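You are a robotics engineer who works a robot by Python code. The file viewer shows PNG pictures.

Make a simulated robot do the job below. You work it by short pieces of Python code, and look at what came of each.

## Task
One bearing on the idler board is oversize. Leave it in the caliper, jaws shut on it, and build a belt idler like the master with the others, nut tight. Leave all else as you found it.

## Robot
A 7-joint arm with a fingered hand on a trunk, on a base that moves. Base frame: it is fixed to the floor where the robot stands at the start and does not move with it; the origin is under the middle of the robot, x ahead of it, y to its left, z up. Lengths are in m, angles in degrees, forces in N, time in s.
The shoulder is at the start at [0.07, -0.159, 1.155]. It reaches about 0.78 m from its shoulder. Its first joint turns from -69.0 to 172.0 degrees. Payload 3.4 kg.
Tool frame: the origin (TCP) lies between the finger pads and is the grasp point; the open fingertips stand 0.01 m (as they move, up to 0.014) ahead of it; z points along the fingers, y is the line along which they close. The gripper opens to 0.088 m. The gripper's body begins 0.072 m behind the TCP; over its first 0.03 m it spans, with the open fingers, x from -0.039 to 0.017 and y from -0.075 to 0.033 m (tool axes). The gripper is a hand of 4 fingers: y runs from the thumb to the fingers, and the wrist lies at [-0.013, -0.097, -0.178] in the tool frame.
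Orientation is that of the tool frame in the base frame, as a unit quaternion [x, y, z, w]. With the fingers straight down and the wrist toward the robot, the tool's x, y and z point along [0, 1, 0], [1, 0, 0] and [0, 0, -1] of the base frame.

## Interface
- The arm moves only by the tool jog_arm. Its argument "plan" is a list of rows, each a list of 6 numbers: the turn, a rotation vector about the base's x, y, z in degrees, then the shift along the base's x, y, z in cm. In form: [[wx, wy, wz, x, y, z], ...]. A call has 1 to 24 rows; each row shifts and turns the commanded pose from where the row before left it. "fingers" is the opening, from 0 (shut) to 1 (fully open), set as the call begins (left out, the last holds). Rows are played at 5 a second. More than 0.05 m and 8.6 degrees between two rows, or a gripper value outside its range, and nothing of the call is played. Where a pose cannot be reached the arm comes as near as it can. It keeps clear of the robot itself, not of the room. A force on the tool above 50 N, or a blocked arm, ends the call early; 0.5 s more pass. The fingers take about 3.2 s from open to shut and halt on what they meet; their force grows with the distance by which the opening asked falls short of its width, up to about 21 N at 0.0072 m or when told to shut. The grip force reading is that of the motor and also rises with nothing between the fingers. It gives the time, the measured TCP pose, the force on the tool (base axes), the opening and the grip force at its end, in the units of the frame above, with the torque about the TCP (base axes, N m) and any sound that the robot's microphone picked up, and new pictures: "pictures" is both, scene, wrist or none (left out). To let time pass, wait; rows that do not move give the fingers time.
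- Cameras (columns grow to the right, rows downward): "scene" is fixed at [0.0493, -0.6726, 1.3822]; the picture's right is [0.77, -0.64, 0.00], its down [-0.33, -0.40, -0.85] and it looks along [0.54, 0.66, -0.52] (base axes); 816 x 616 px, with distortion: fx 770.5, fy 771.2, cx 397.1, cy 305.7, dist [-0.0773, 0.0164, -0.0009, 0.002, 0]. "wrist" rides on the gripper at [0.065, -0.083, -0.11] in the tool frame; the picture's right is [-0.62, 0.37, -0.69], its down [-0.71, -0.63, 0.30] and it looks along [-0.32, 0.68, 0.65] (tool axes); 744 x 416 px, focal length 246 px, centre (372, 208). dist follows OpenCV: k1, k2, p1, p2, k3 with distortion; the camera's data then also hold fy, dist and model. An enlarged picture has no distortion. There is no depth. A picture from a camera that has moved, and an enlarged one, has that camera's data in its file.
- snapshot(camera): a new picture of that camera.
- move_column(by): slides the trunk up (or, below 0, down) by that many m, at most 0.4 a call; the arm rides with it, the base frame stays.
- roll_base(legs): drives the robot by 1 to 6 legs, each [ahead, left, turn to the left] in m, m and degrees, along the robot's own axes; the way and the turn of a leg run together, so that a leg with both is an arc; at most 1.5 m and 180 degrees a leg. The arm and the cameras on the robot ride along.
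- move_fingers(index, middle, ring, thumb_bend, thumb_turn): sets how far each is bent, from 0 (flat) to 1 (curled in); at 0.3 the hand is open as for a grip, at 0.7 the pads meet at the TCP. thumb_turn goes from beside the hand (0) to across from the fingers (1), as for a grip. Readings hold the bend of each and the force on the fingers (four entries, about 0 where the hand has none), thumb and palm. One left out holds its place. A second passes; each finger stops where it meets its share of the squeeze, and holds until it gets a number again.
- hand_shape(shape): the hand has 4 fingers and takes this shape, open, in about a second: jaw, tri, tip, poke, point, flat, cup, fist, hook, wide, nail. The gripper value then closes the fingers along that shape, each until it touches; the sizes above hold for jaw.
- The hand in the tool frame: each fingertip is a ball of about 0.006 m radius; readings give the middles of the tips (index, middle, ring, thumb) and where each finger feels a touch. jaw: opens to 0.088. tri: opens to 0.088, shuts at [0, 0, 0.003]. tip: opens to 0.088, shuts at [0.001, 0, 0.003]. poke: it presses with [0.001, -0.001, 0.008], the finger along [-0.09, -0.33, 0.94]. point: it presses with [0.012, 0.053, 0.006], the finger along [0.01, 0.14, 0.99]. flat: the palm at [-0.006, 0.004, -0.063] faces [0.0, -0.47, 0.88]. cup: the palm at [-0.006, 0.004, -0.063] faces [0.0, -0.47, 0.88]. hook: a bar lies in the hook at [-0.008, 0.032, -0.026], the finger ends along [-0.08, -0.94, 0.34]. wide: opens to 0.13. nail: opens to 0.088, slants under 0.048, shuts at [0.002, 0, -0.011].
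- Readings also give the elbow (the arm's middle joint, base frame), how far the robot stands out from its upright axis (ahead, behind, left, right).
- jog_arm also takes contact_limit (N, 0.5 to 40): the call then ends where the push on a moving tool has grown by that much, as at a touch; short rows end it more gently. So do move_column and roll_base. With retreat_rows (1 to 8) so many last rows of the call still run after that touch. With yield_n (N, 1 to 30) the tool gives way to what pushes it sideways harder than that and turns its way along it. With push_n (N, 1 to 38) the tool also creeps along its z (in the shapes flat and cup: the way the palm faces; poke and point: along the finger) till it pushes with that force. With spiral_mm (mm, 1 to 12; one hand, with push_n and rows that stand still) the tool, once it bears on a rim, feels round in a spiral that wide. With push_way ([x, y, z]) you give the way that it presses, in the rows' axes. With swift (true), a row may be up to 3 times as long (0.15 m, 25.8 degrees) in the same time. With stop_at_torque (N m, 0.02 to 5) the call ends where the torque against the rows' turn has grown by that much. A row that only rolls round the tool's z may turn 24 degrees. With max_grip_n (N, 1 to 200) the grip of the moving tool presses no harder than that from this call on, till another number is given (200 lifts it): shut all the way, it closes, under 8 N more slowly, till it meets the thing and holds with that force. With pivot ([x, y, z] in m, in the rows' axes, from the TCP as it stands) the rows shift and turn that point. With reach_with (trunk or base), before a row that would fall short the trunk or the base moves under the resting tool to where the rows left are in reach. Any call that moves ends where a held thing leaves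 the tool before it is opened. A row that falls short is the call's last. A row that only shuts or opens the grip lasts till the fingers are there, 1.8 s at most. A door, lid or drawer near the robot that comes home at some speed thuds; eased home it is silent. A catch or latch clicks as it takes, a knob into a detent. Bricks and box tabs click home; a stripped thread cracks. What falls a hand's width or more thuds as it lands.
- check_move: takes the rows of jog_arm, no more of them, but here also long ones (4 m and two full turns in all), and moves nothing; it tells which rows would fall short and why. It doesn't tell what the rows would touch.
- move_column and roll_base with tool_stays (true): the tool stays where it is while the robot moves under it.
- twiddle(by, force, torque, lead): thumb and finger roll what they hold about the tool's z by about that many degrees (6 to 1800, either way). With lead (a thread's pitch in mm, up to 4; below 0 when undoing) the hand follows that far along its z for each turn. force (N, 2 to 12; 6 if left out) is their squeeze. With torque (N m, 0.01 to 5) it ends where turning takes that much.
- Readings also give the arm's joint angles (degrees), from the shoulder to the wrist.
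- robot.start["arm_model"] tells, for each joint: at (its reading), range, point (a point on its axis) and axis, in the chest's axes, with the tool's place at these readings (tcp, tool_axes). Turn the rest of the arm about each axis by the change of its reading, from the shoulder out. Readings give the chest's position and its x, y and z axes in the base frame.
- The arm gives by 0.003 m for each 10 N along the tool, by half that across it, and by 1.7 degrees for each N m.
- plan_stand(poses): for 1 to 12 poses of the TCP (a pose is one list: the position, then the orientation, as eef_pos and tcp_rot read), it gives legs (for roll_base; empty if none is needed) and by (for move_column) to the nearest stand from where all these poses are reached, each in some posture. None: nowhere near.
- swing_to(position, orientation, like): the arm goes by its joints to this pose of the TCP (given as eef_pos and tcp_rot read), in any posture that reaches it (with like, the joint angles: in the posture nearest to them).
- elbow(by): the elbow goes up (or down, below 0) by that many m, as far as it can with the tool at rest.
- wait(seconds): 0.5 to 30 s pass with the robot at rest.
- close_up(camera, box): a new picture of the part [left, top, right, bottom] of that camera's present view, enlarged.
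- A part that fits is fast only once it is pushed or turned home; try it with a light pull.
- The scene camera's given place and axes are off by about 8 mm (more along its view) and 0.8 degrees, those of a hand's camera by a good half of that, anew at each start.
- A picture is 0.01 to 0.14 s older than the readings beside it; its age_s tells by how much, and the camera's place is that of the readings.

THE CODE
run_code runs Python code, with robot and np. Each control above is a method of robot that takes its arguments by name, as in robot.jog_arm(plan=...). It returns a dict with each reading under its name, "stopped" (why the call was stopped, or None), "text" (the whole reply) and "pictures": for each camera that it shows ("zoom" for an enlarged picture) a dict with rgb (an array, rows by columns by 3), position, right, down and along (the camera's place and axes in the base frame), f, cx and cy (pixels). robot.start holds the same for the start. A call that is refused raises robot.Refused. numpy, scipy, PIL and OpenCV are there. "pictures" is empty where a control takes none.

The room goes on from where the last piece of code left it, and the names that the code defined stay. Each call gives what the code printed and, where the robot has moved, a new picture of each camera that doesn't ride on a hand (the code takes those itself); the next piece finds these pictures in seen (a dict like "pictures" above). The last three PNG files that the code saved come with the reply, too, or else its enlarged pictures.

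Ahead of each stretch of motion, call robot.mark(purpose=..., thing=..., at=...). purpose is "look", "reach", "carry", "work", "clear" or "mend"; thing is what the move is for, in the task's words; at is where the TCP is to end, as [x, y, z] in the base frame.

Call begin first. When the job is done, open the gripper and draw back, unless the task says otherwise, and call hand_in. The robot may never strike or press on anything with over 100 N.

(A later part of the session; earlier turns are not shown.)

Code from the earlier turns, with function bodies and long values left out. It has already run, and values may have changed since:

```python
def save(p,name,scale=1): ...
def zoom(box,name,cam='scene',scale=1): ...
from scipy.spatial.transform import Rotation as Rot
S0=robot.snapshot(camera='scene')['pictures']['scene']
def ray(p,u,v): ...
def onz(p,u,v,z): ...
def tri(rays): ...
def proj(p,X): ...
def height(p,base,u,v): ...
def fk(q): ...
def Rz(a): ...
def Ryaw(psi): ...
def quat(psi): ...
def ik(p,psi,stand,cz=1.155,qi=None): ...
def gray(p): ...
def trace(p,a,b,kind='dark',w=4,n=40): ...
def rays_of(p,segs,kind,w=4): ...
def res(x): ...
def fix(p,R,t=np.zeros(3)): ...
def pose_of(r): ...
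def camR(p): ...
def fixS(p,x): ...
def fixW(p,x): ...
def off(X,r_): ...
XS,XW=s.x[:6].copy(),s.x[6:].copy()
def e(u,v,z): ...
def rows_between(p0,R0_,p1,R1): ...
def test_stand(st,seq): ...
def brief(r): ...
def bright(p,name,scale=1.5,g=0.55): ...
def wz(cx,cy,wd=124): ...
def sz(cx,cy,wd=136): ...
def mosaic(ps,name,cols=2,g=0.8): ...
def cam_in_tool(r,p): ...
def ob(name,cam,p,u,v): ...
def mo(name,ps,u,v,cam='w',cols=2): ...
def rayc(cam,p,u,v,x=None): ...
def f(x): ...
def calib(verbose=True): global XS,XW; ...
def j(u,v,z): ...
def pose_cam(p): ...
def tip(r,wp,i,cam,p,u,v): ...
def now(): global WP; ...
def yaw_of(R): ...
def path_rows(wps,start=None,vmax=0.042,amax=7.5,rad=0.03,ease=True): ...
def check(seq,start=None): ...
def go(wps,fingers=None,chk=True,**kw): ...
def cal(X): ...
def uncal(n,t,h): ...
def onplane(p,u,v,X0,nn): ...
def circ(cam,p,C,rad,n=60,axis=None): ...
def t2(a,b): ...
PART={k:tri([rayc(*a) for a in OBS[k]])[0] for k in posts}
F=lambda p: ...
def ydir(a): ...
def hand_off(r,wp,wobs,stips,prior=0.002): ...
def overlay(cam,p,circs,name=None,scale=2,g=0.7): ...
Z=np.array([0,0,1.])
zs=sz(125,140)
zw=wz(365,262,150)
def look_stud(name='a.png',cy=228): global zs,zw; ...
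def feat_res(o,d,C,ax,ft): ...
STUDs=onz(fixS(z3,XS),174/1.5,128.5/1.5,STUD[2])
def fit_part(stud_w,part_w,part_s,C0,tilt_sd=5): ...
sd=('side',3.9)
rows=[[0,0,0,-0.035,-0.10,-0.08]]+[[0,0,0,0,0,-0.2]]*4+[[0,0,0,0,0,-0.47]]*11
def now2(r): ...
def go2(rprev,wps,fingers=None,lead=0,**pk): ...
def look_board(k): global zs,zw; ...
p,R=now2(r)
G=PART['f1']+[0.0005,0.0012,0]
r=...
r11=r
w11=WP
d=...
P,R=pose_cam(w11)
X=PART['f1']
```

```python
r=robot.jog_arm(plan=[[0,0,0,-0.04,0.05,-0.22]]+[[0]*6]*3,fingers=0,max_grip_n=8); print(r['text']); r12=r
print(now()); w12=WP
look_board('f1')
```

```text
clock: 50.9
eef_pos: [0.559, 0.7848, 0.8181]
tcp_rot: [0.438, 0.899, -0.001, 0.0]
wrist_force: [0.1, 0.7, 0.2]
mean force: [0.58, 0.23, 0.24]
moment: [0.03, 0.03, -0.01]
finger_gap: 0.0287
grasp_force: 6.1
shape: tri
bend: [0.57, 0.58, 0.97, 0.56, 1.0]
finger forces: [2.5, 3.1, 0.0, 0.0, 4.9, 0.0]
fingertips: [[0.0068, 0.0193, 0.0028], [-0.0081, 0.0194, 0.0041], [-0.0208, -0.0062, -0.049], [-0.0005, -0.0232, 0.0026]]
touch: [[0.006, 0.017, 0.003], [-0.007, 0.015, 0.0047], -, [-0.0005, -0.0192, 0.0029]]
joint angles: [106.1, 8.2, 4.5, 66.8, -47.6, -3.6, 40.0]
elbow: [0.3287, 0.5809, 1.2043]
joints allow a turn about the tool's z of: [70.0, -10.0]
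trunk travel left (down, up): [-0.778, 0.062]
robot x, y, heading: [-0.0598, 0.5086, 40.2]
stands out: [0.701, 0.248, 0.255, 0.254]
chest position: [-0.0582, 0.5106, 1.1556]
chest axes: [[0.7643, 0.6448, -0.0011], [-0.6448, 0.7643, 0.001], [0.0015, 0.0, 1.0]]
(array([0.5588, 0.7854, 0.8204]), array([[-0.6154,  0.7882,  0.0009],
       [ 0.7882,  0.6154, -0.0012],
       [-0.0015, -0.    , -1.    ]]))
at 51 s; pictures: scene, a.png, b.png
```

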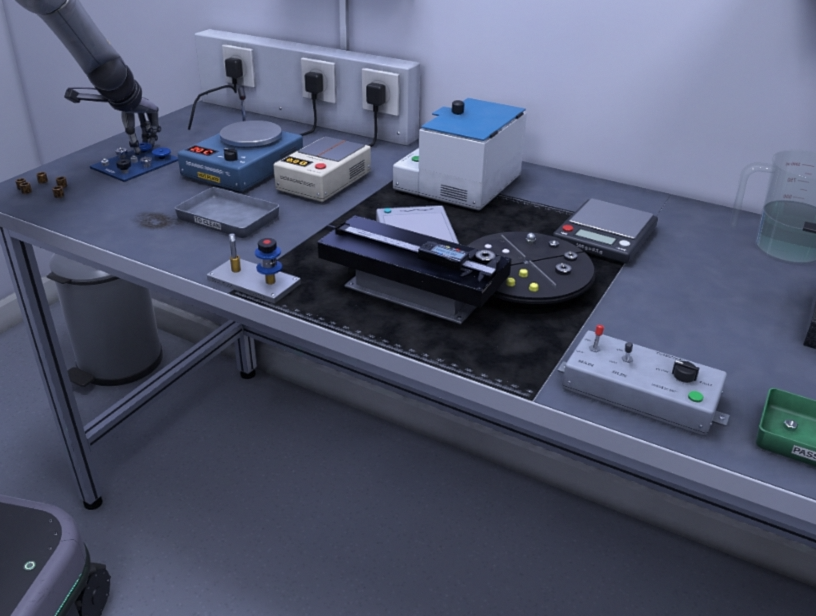

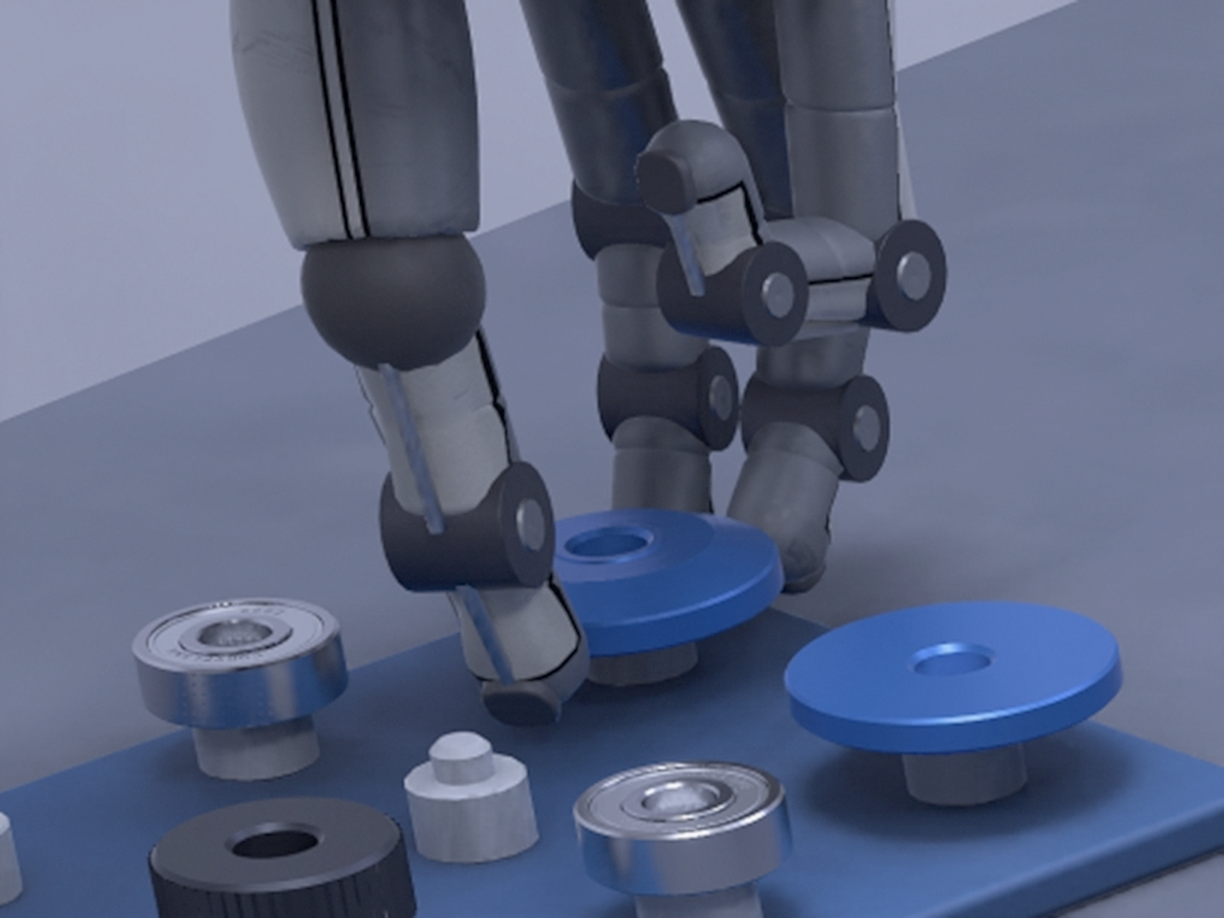

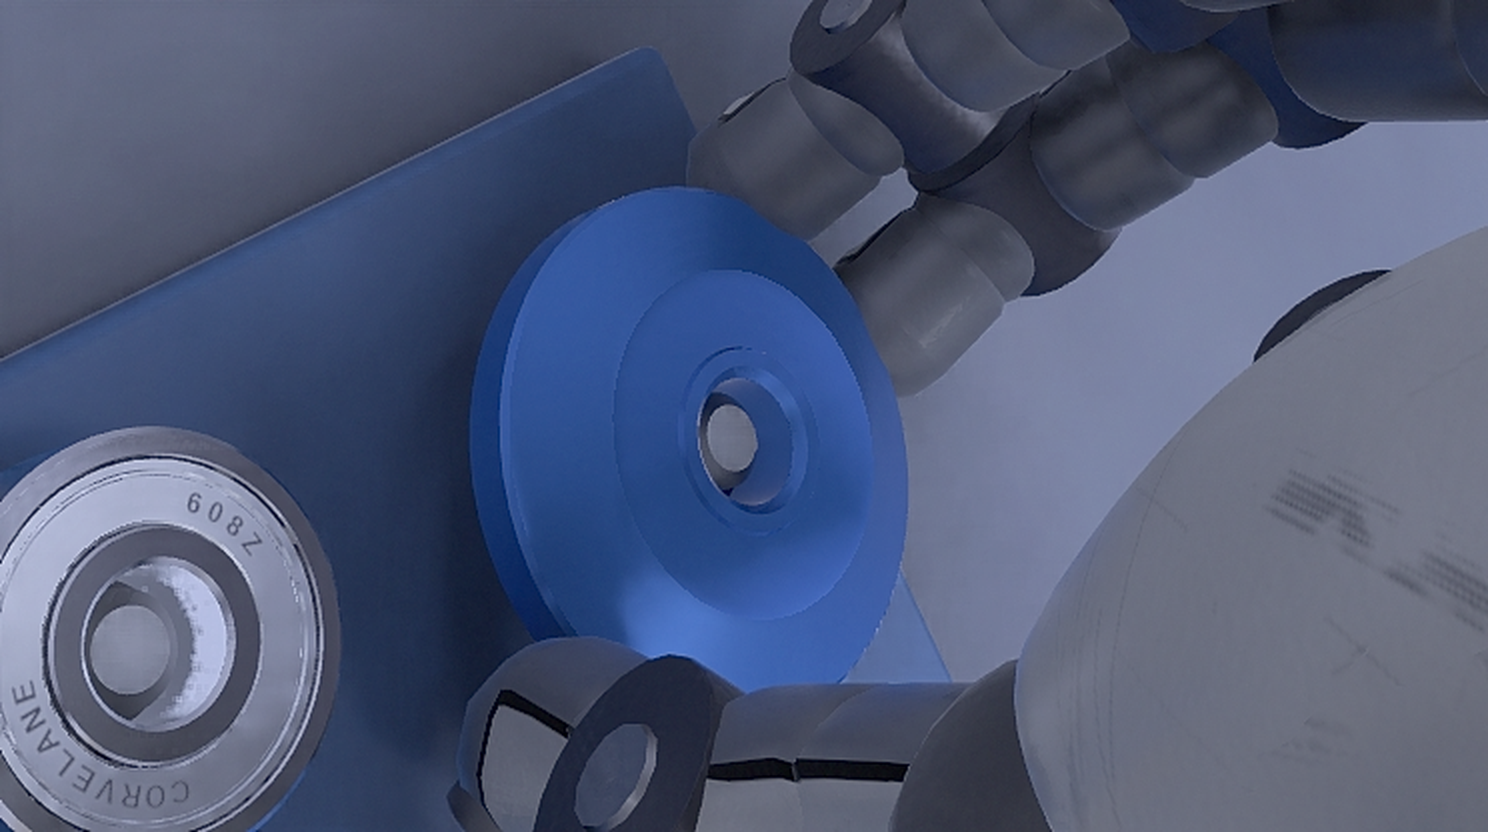

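```python
def carry(rprev,thing,zh,zend,psi0,xy=(0.4737,0.2465)):
    robot.mark(purpose='carry',thing=thing,at=[xy[0],xy[1],zend])
    p,R=now2(rprev)
    return go2(rprev,[([p[0],p[1],0.875],psi0),([0.50,0.52,0.91],22),([xy[0],xy[1],zh+0.03],8),([xy[0],xy[1],zh],8)],vmax=0.043,rad=[0.025,0.08,0.02])
def look_stud(cy=228):
    global zs,zw
    zs=robot.close_up(camera='scene',box=[198,cy-25,266,cy+26])['pictures']['zoom']; zw=wz(355,262,124)
    bright(zs,'a.png',1.5,0.6);bright(zw,'b.png',2,0.6)
r=carry(r12,'lower flange',0.8815,0.840,38); r13=r
look_stud()
```

```text
stopped: None
  clock 55.4
  eef_pos [0.4717, 0.2471, 0.88]
  tcp_rot [0.655, 0.756, 0.002, -0.003]
  wrist_force [0.5, 0.1, 0.0]
  moment [0.02, 0.03, 0.0]
  finger_gap 0.0279
  grasp_force 8.3
  finger forces [3.6, 4.0, 0.1, 0.0, 7.5, 0.0]
  fingertips [[0.0068, 0.0193, 0.0028], [-0.0081, 0.0194, 0.0041], [-0.0206, -0.0043, -0.055], [-0.0001, -0.0227, 0.0022]]
  joint angles [145.5, 40.1, -67.5, 112.4, -70.5, 41.5, 42.6]
  robot x, y, heading [-0.0598, 0.5086, 40.2]
  chest position [-0.0589, 0.509, 1.1561]
18 rows; [0.4716 0.2471 0.8807] yaw 8.15 z axis [-0.0016  0.0058 -1.    ] err mm [-2.1  0.6 -0.8]
at 55 s; pictures: scene, a.png, b.png
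```

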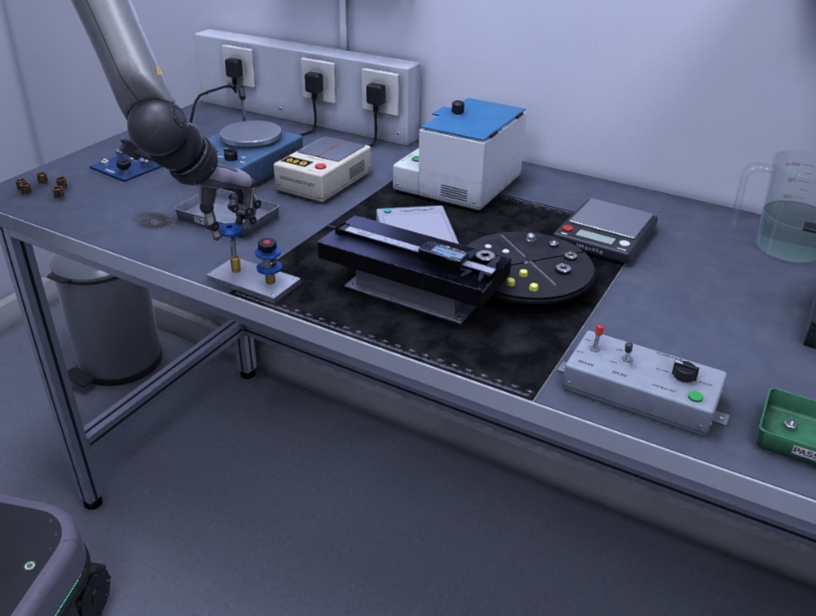

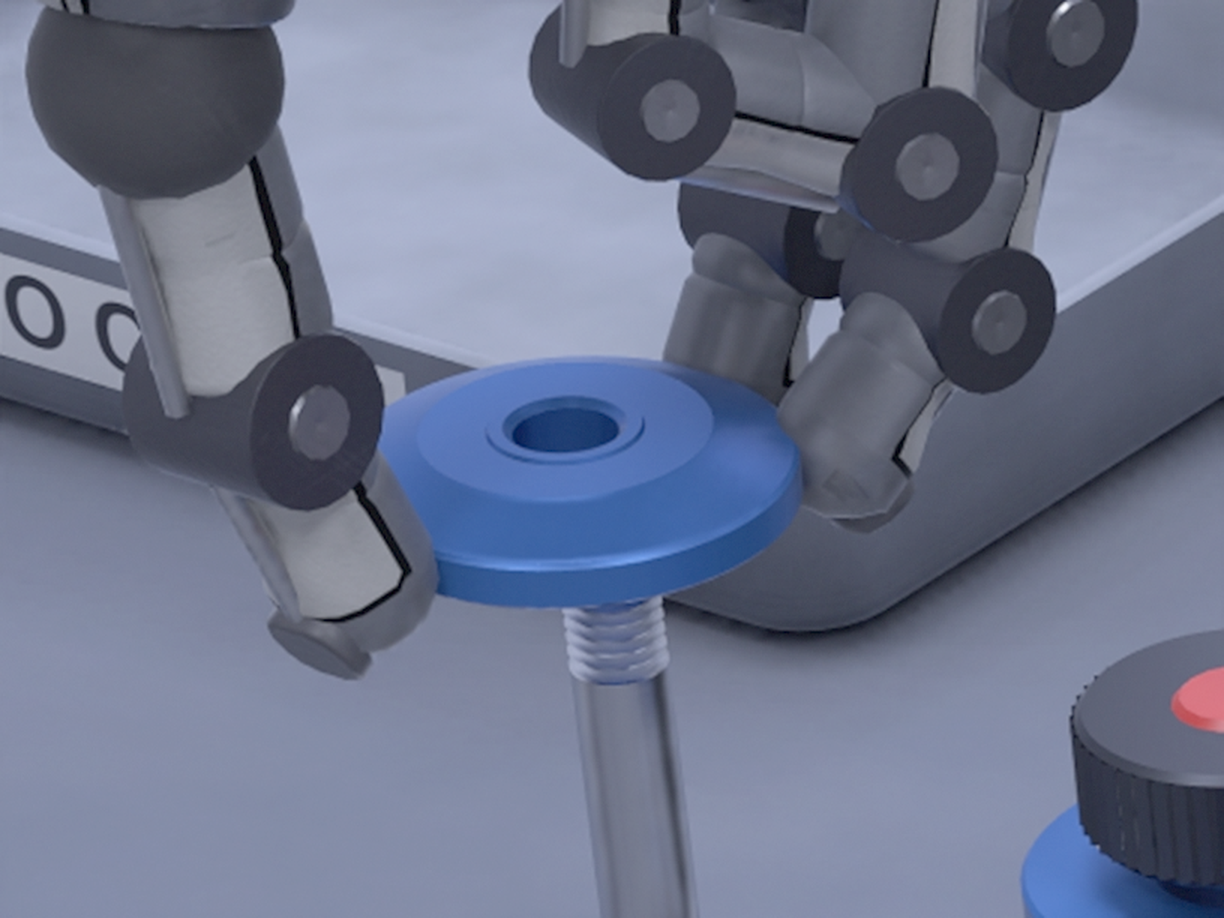

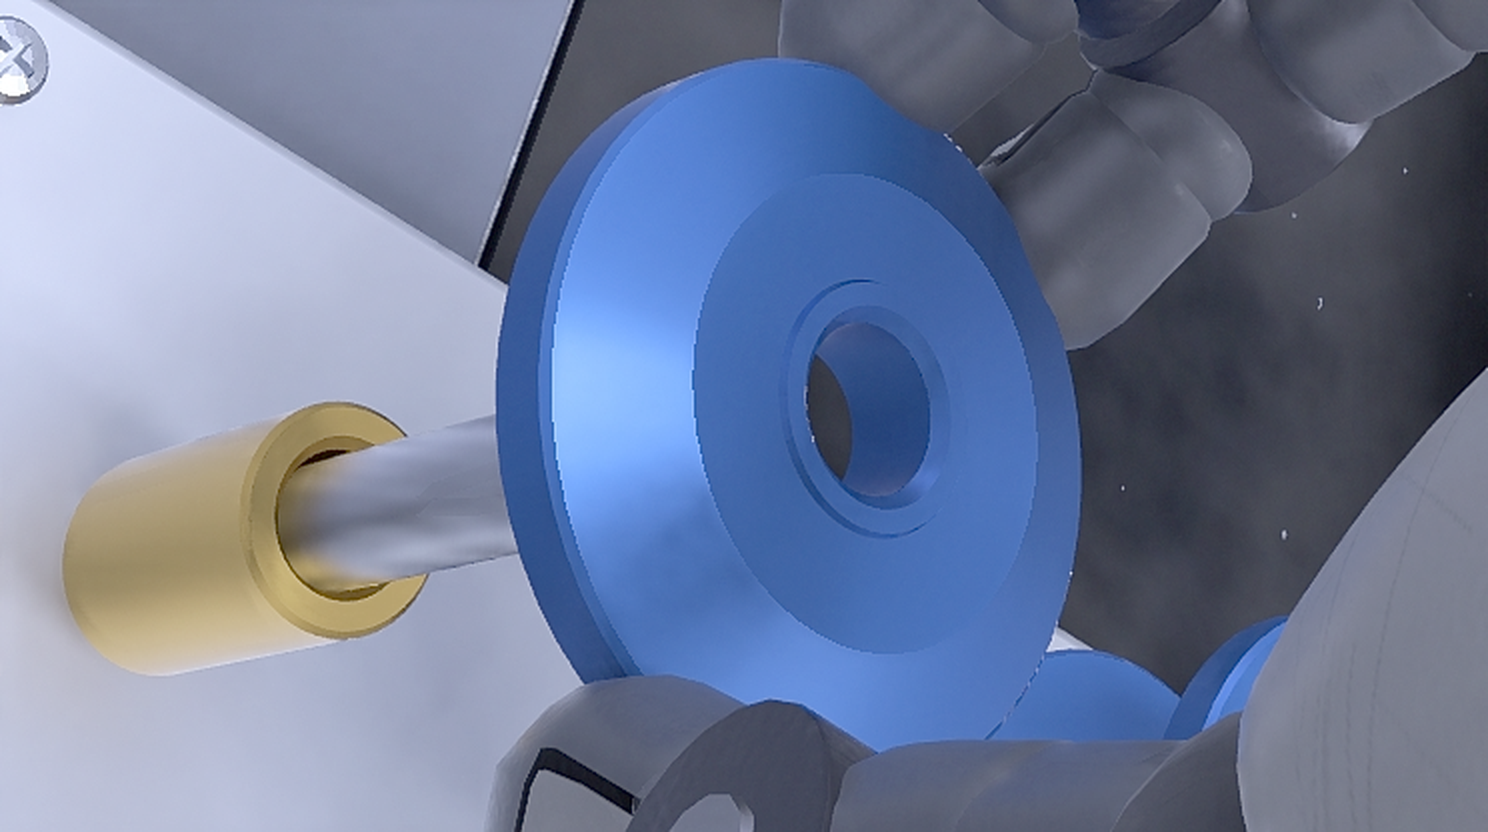

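```python
pl=('e',-0.5,11.45)
F1W=[(('c',-0.8),868.5,409),(pl,693,378),(pl,1038,450),(pl,845,173),(pl,885,654),(('e',-3.5,18),1081,470),(('e',-3.5,18),780,58),(('e',-3.6,18),540,385),(('e',-6.6,18),496,385)]
C,ax=fit_part([(sd,370,447),(sd,490,417),(sd,400,579),(sd,510,554),(('e',-36.5,7),240,515),(('e',-57.5,7),63,570)],F1W,
 [(('c',0),565,425),(pl,417,437),(pl,714,420),(pl,570,502),(('e',-6.6,18),560,607),(('side',18),803,480)],STUDs+0.012*Z)
print('bottom rel stud',(C-0.007*ax-STUDs)*1000)
```

```text
res [ 0.2 -1.  -0.1 -0.6 -0.2  0.3  0.3 -0.3  0.4  0.3  0.4  0.2 -0.1  0.1
 -0.3 -0.9  0.4  0.  -0.2 -0.4  0.4  0.5  1.7 -1.1 -0.  -0.1 -0.5  0.2
 -0.4 -0.2 -0.1  0.2 -0.3]
cam off [-0.2 -0.7  0.3] [-0.1  -0.06 -0.03]
top rel stud mm [-2.02  0.47 13.42] tilt deg (top toward x,y) [ 0.8  -1.59]
bottom rel stud [-2.1191  0.6636  6.4234]
at 55 s; pictures: none, as the robot has not moved
```

```python
def insert(dx,dy,gap,depth,rot=(0,0),limit=3.5):
    first=max(gap-3.5,0.5)
    rows=[[rot[0],rot[1],0,dx/10,dy/10,-first/10]]+[[0,0,0,0,0,-0.2]]*3
    rest=gap+depth-first-6;n=int(np.ceil(rest/4.8))
    rows+=[[0,0,0,0,0,-rest/n/10]]*n
    r=robot.jog_arm(plan=[[float(v) for v in x] for x in rows],contact_limit=limit); brief(r); print(now2(r)[0]); return r
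r=insert(2.0,-0.8,6.4,36,rot=(-1.2,-0.6)); r14=r
look_stud(cy=250)
```

```text
stopped: None
  clock 58.1
  eef_pos [0.4741, 0.2472, 0.8374]
  tcp_rot [0.655, 0.755, -0.003, 0.008]
  wrist_force [0.5, -0.4, 0.7]
  moment [0.01, -0.01, 0.0]
  finger_gap 0.0277
  grasp_force 8.1
  finger forces [3.8, 3.9, 0.0, 0.0, 7.6, 0.0]
  fingertips [[0.0071, 0.0191, 0.003], [-0.0081, 0.0194, 0.0041], [-0.0206, -0.0043, -0.055], [-0.0011, -0.0231, 0.0032]]
  joint angles [140.3, 46.7, -61.2, 109.3, -61.3, 41.0, 32.6]
  robot x, y, heading [-0.0598, 0.5086, 40.2]
  chest position [-0.0587, 0.5089, 1.1561]
[0.4743 0.2468 0.8376]
at 58 s; pictures: scene, a.png, b.png
```

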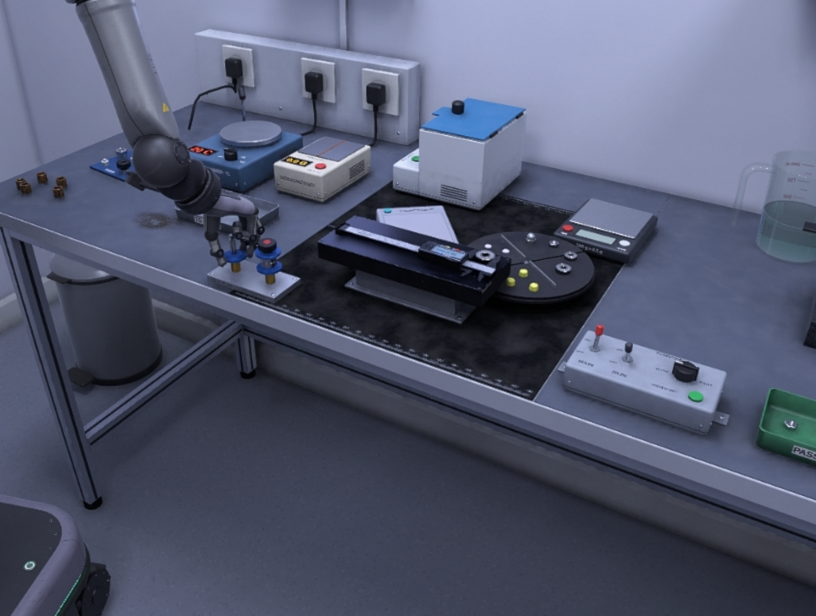

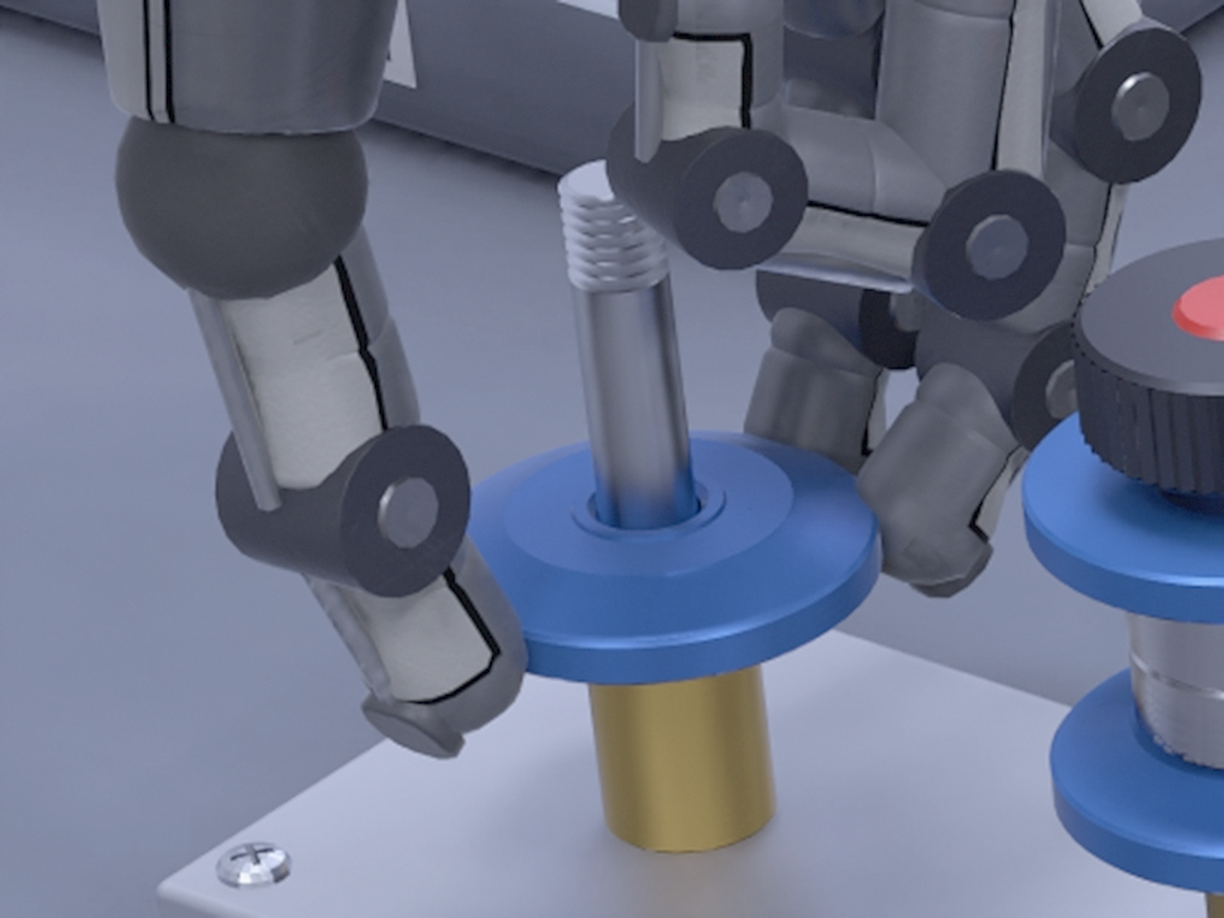

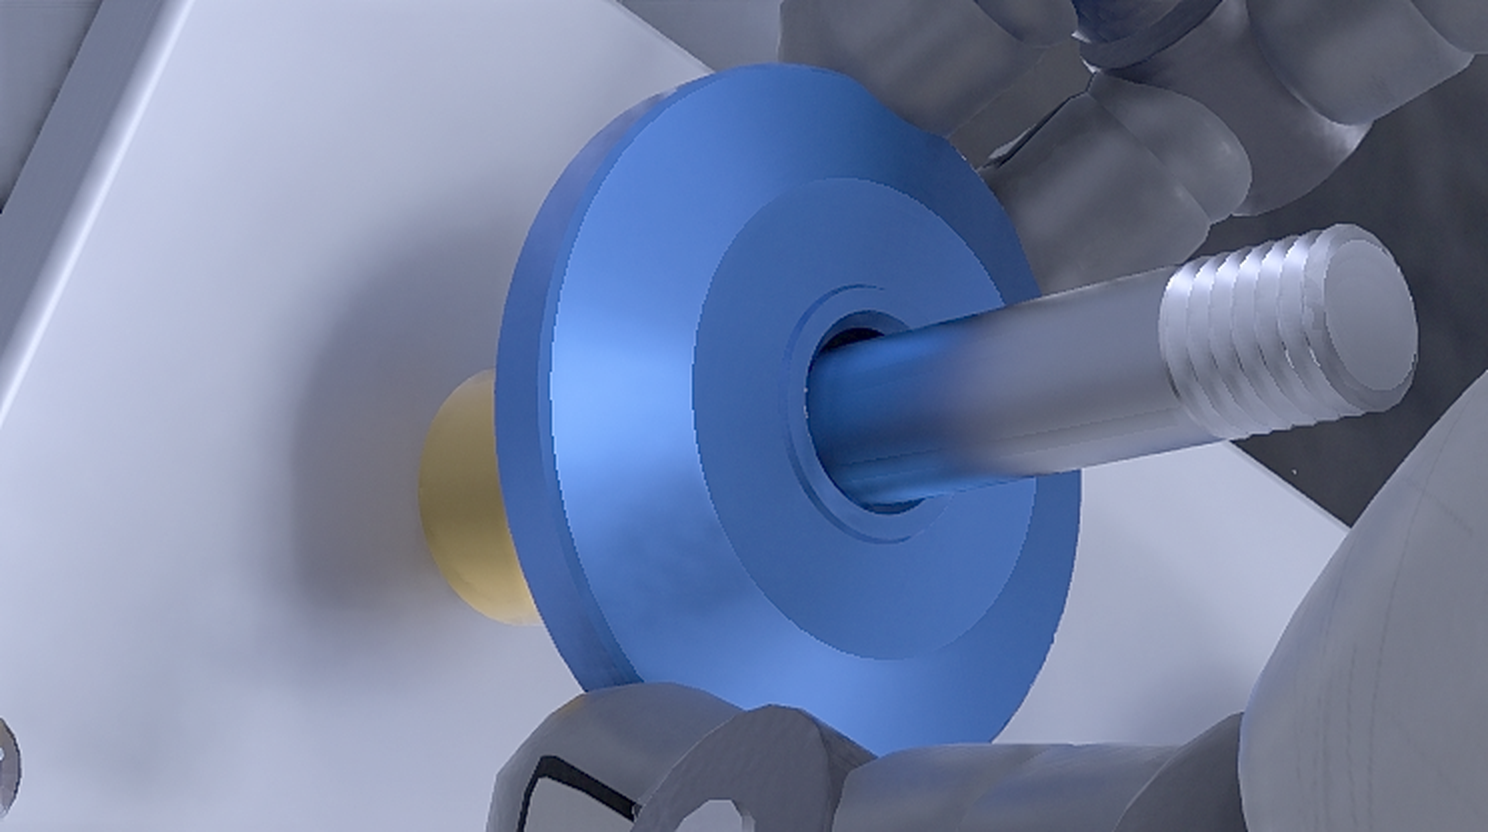

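```python
def next_part(rprev,old,new,k,z,psi,open1,open2,dxy=(0.0002,0.0019)):
    p,R=now2(rprev)
    robot.mark(purpose='clear',thing=old,at=[float(p[0]),float(p[1]),0.90])
    r=robot.jog_arm(plan=[[0]*6],fingers=open1); print(r['finger_gap'],r['finger forces'])
    assert max(r['finger forces'])<0.8
    G=PART[k]+[dxy[0],dxy[1],0]; G[2]=z
    robot.mark(purpose='reach',thing=new,at=G.tolist())
    r=go2(r,[([p[0],p[1],0.915],8),([0.495,0.52,0.915],22),([G[0],G[1],0.875],psi),(G,psi)],fingers=open2,vmax=0.045,rad=[0.022,0.08,0.022])
    look_board(k); print(proj(fixW(zw,XW),PART[k])*2); return r
r=next_part(r14,'lower flange','first bearing','b1',0.8225,37,0.46,None); r15=r; w15=WP
zq=robot.close_up(camera='scene',box=[205,225,305,300])['pictures']['zoom'];bright(zq,'c.png',1,0.7)
```

```text
0.0408 [0.0, 0.0, 0.0, 0.0, 0.0, 0.0]
stopped: None
  clock 63.9
  eef_pos [0.5132, 0.786, 0.823]
  tcp_rot [0.448, 0.894, -0.001, 0.0]
  wrist_force [1.3, -0.6, 0.3]
  moment [-0.04, -0.02, 0.02]
  finger_gap 0.0403
  grasp_force 0.1
  finger forces [0.0, 0.0, 0.0, 0.0, 0.0, 0.0]
  fingertips [[0.007, 0.0263, 0.0031], [-0.0082, 0.027, 0.0031], [-0.021, -0.0067, -0.0467], [-0.0002, -0.027, 0.0029]]
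  joint angles [111.9, -5.6, -7.5, 80.5, -35.3, 6.4, 45.0]
  robot x, y, heading [-0.0598, 0.5086, 40.2]
  chest position [-0.0594, 0.5098, 1.1551]
18 rows; [0.5129 0.7862 0.824 ] yaw 36.74 z axis [ 0.0008 -0.0027 -1.    ] err mm [0.5 0.4 1.5]
[738.3888 489.9764]
at 64 s; pictures: scene, a.png, b.png, c.png
```

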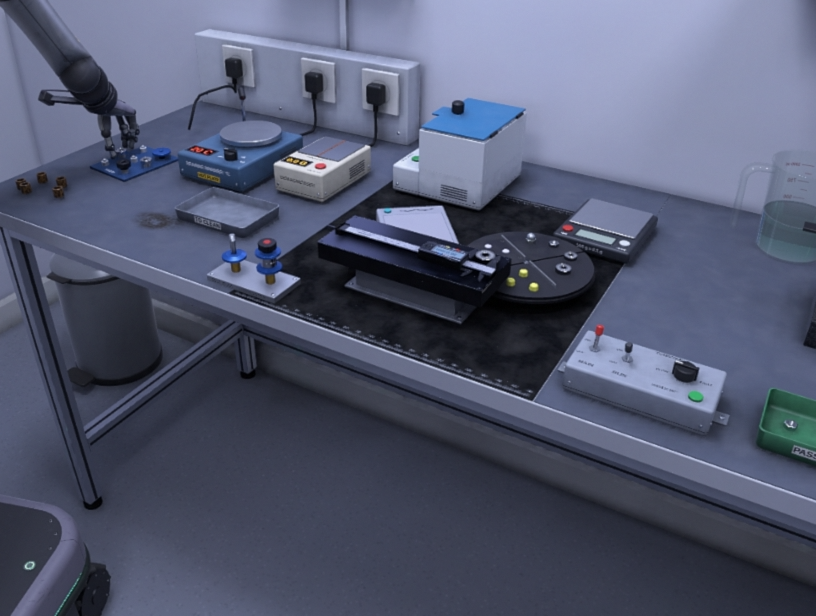

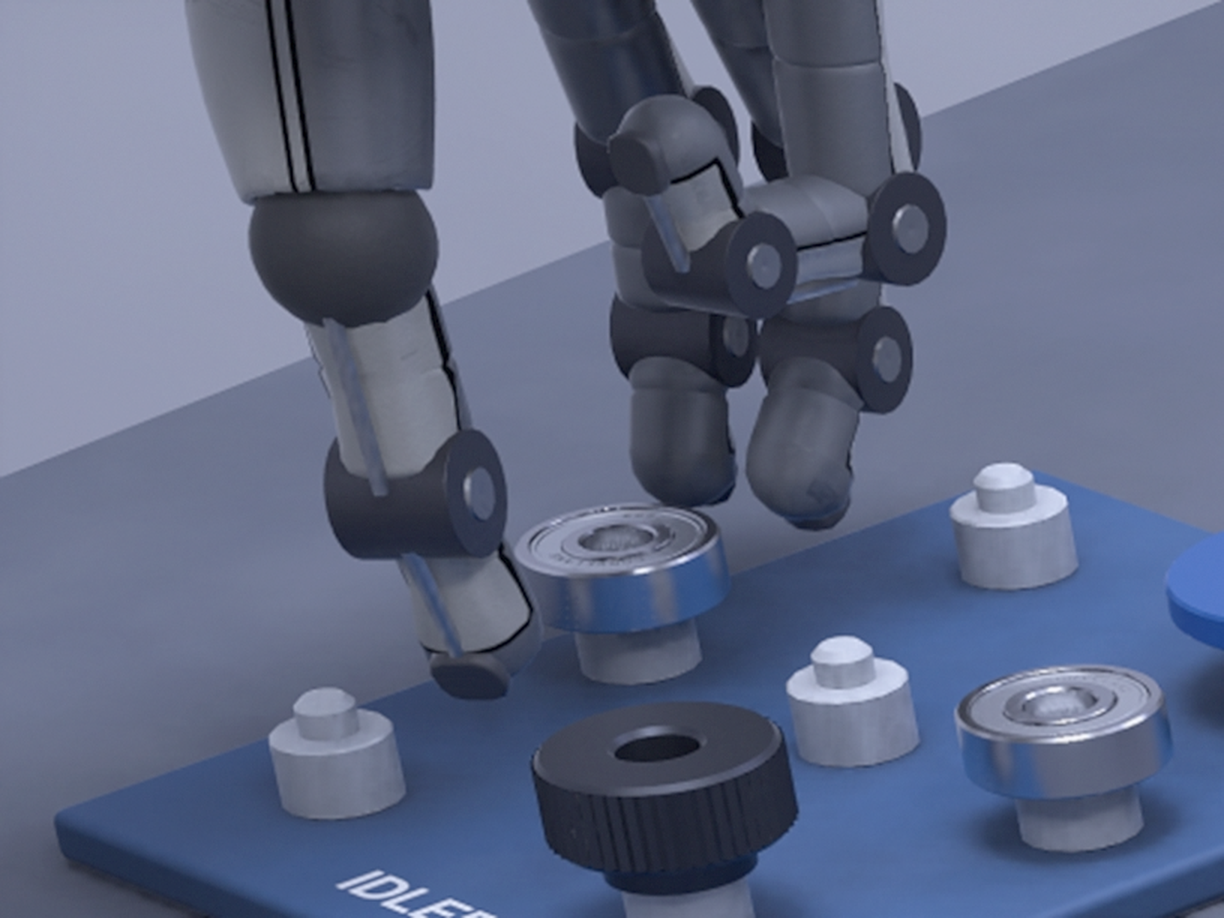

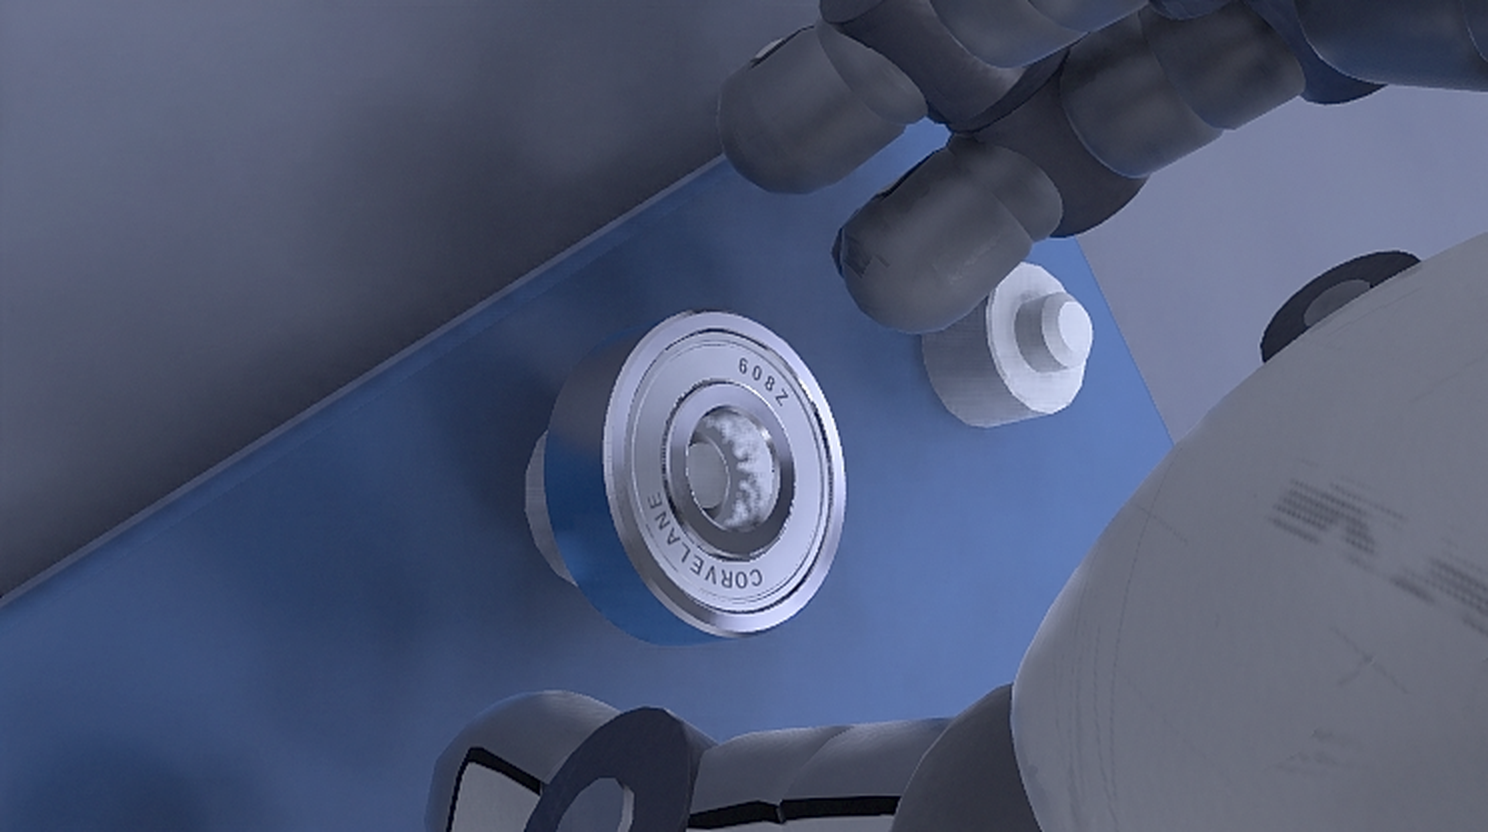

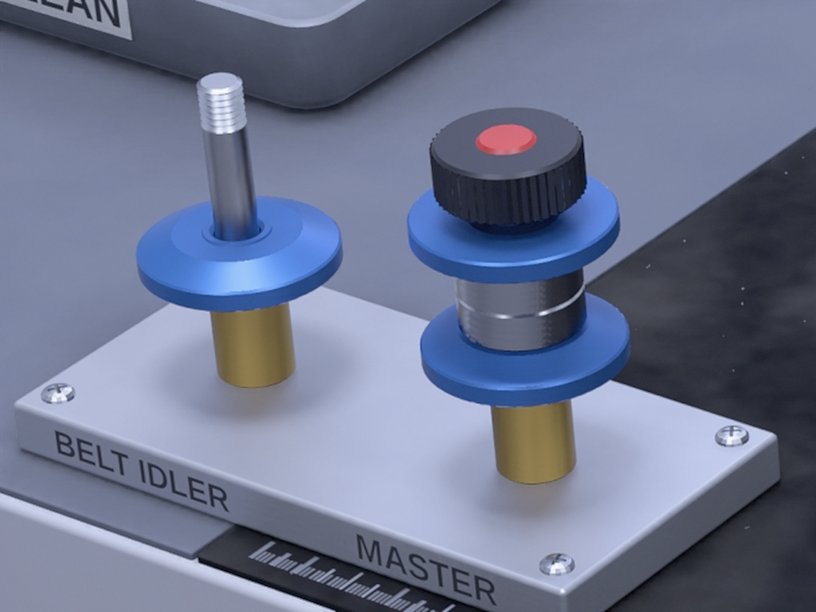

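```python
d=hand_off(r15,w15,[(PART['b1'],zw,731/2,469/2)],[(3,zs,480/1.5,630/1.5),(1,zs,799/1.5,470/1.5),(0,zs,684/1.5,456/1.5),(2,zs,668/1.5,148/1.5)])
P,R=pose_cam(w15);v=R.T@(PART['b1']-d-P)*1000;print('top in tool',v)
def grip(v,want,R,force=8,zeros=4):
    sh=R@(v-np.array(want))/10; print('shift cm',sh); assert np.linalg.norm(sh)<0.35
    r=robot.jog_arm(plan=[[0,0,0]+[float(x) for x in sh]]+[[0]*6]*zeros,fingers=0,max_grip_n=force); brief(r); print(r.get('touch')); return r
r=grip(v,[0,0.3,0.3],R); r16=r
look_board('b1')
```

```text
offset mm [-0.82 -1.34  1.07] res [-0.4 -0.7  0.5 -0.1 -0.1 -0.1 -0.2  0.  -0.1  1.3 -0.3  0.3 -0.  -0.
 -0.1 -1.1  0.2 -0.4]
top in tool [-1.1586 -0.3548  2.2589]
shift cm [ 0.0172 -0.1327 -0.1954]
stopped: None
  clock 65.5
  eef_pos [0.5129, 0.7852, 0.821]
  tcp_rot [0.448, 0.894, -0.001, 0.0]
  wrist_force [0.2, 0.2, -0.3]
  moment [0.0, 0.02, 0.0]
  finger_gap 0.0156
  grasp_force 8.0
  finger forces [4.2, 2.8, 0.0, 0.1, 6.6, 0.0]
  fingertips [[0.0072, 0.011, 0.0044], [-0.0081, 0.0133, 0.0028], [-0.0214, -0.0061, -0.0491], [-0.0002, -0.0159, 0.0014]]
  joint angles [111.7, -5.8, -7.9, 80.7, -35.0, 6.9, 45.0]
  robot x, y, heading [-0.0598, 0.5086, 40.2]
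  chest position [-0.0594, 0.5099, 1.1551]
[[0.0062, 0.0086, 0.0046], [-0.0063, 0.0091, 0.0032], None, [0.001, -0.0111, 0.0028]]
at 65 s; pictures: scene, a.png, b.png
```

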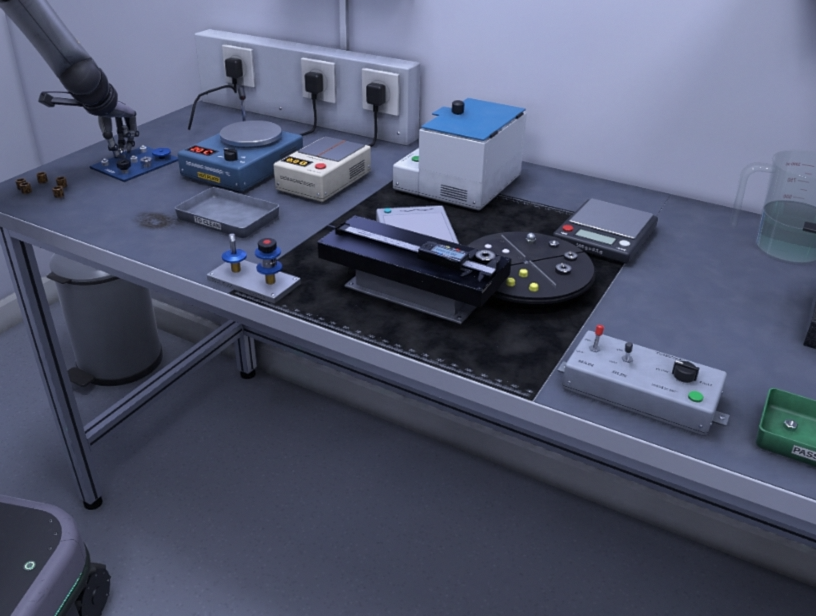

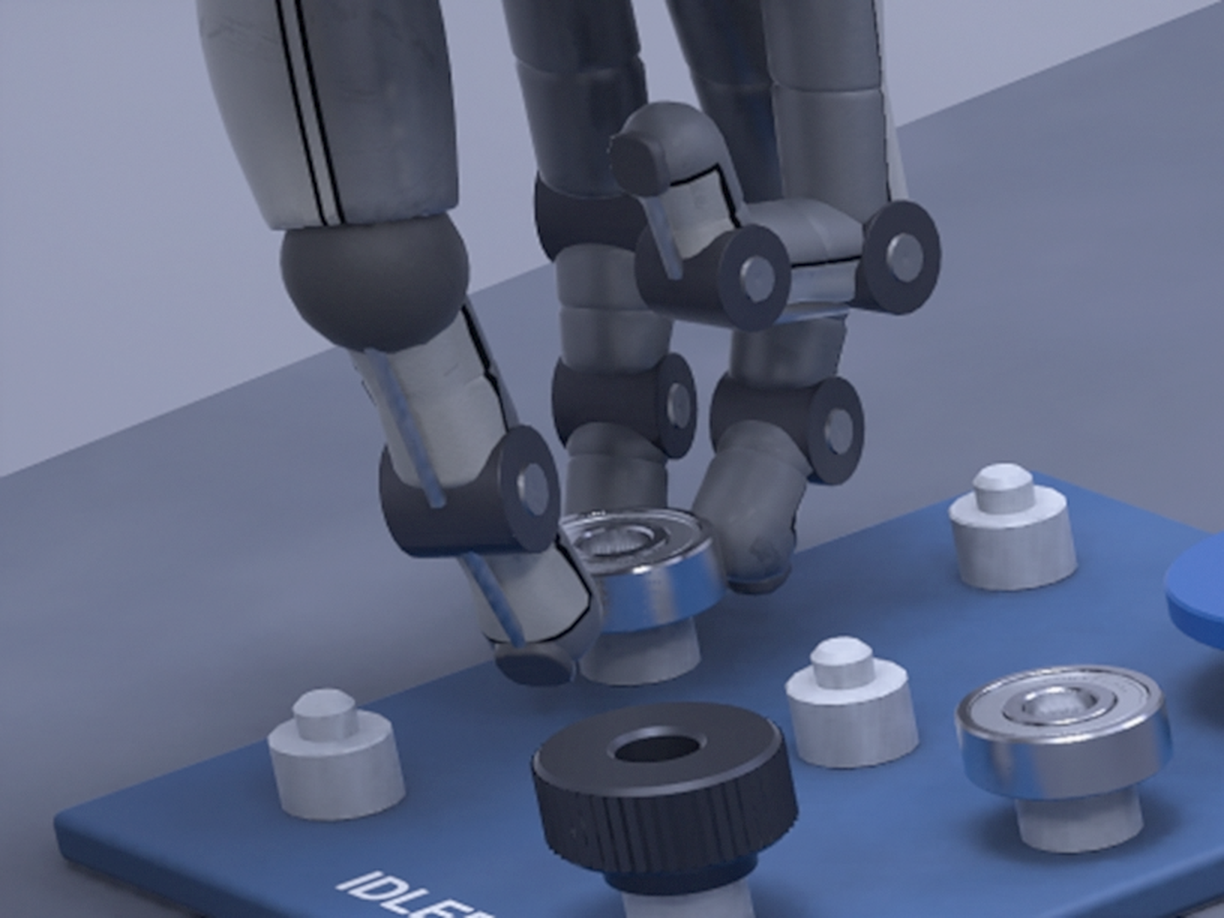

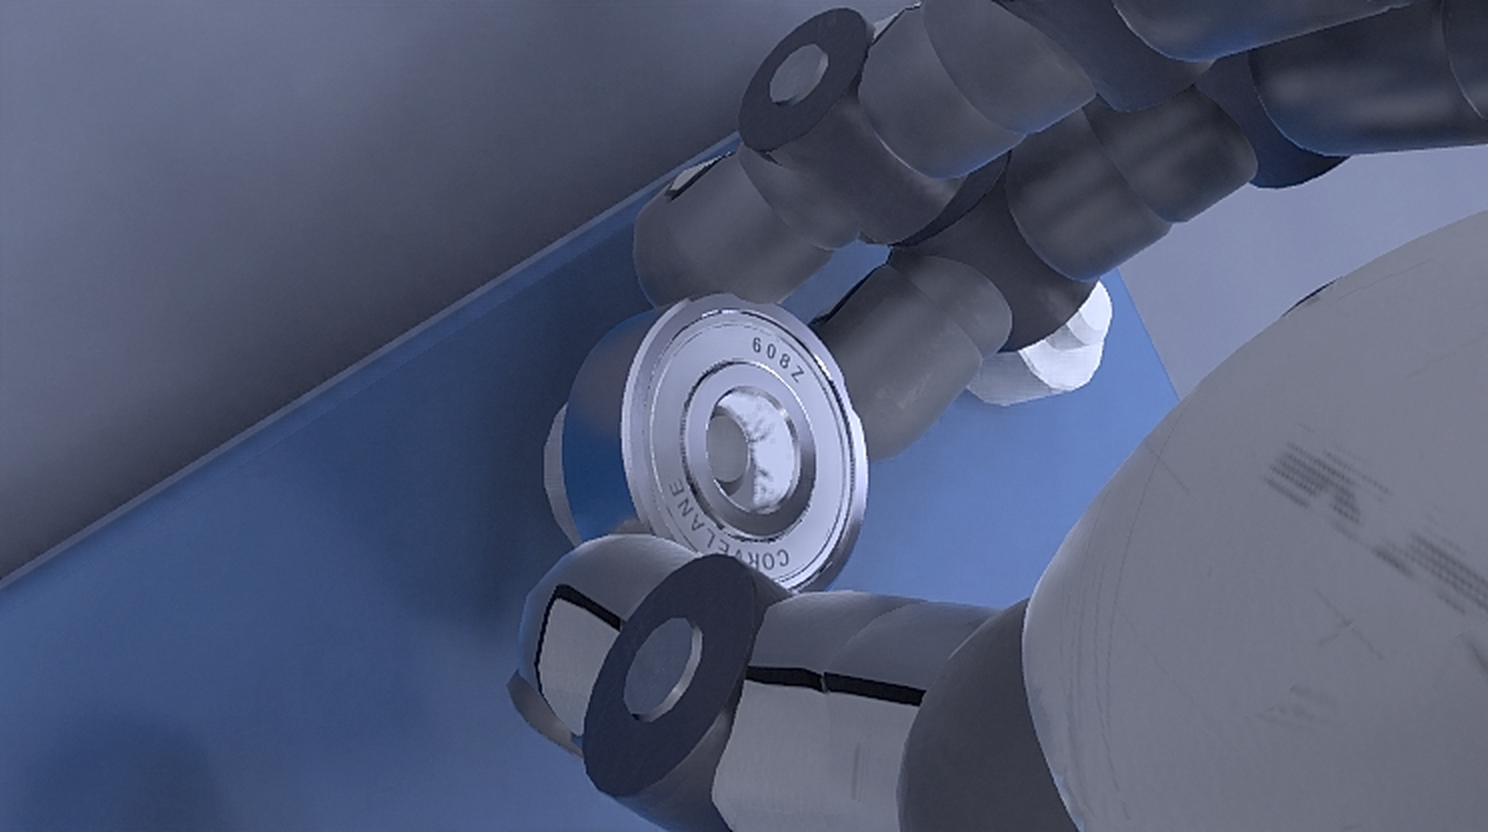

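```python
r=carry(r16,'first bearing',0.883,0.848,37,xy=(0.4757,0.246)); r17=r
look_stud()
```

```text
stopped: None
  clock 70.1
  eef_pos [0.4767, 0.2461, 0.8814]
  tcp_rot [0.656, 0.755, 0.001, -0.001]
  wrist_force [-0.1, 0.0, 0.8]
  moment [-0.02, -0.03, -0.01]
  finger_gap 0.0147
  grasp_force 7.6
  finger forces [4.7, 3.0, 0.0, 0.0, 7.0, 0.0]
  fingertips [[0.0072, 0.011, 0.0044], [-0.0081, 0.0133, 0.0028], [-0.0202, -0.0042, -0.0549], [0.0005, -0.0162, 0.0022]]
  joint angles [146.5, 40.5, -67.3, 111.6, -71.0, 40.3, 42.8]
  robot x, y, heading [-0.0598, 0.5086, 40.2]
  chest position [-0.0588, 0.5077, 1.1544]
17 rows; [0.4767 0.2464 0.8818] yaw 8.01 z axis [ 0.0007  0.0025 -1.    ] err mm [ 1.   0.4 -1.2]
at 70 s; pictures: scene, a.png, b.png
```

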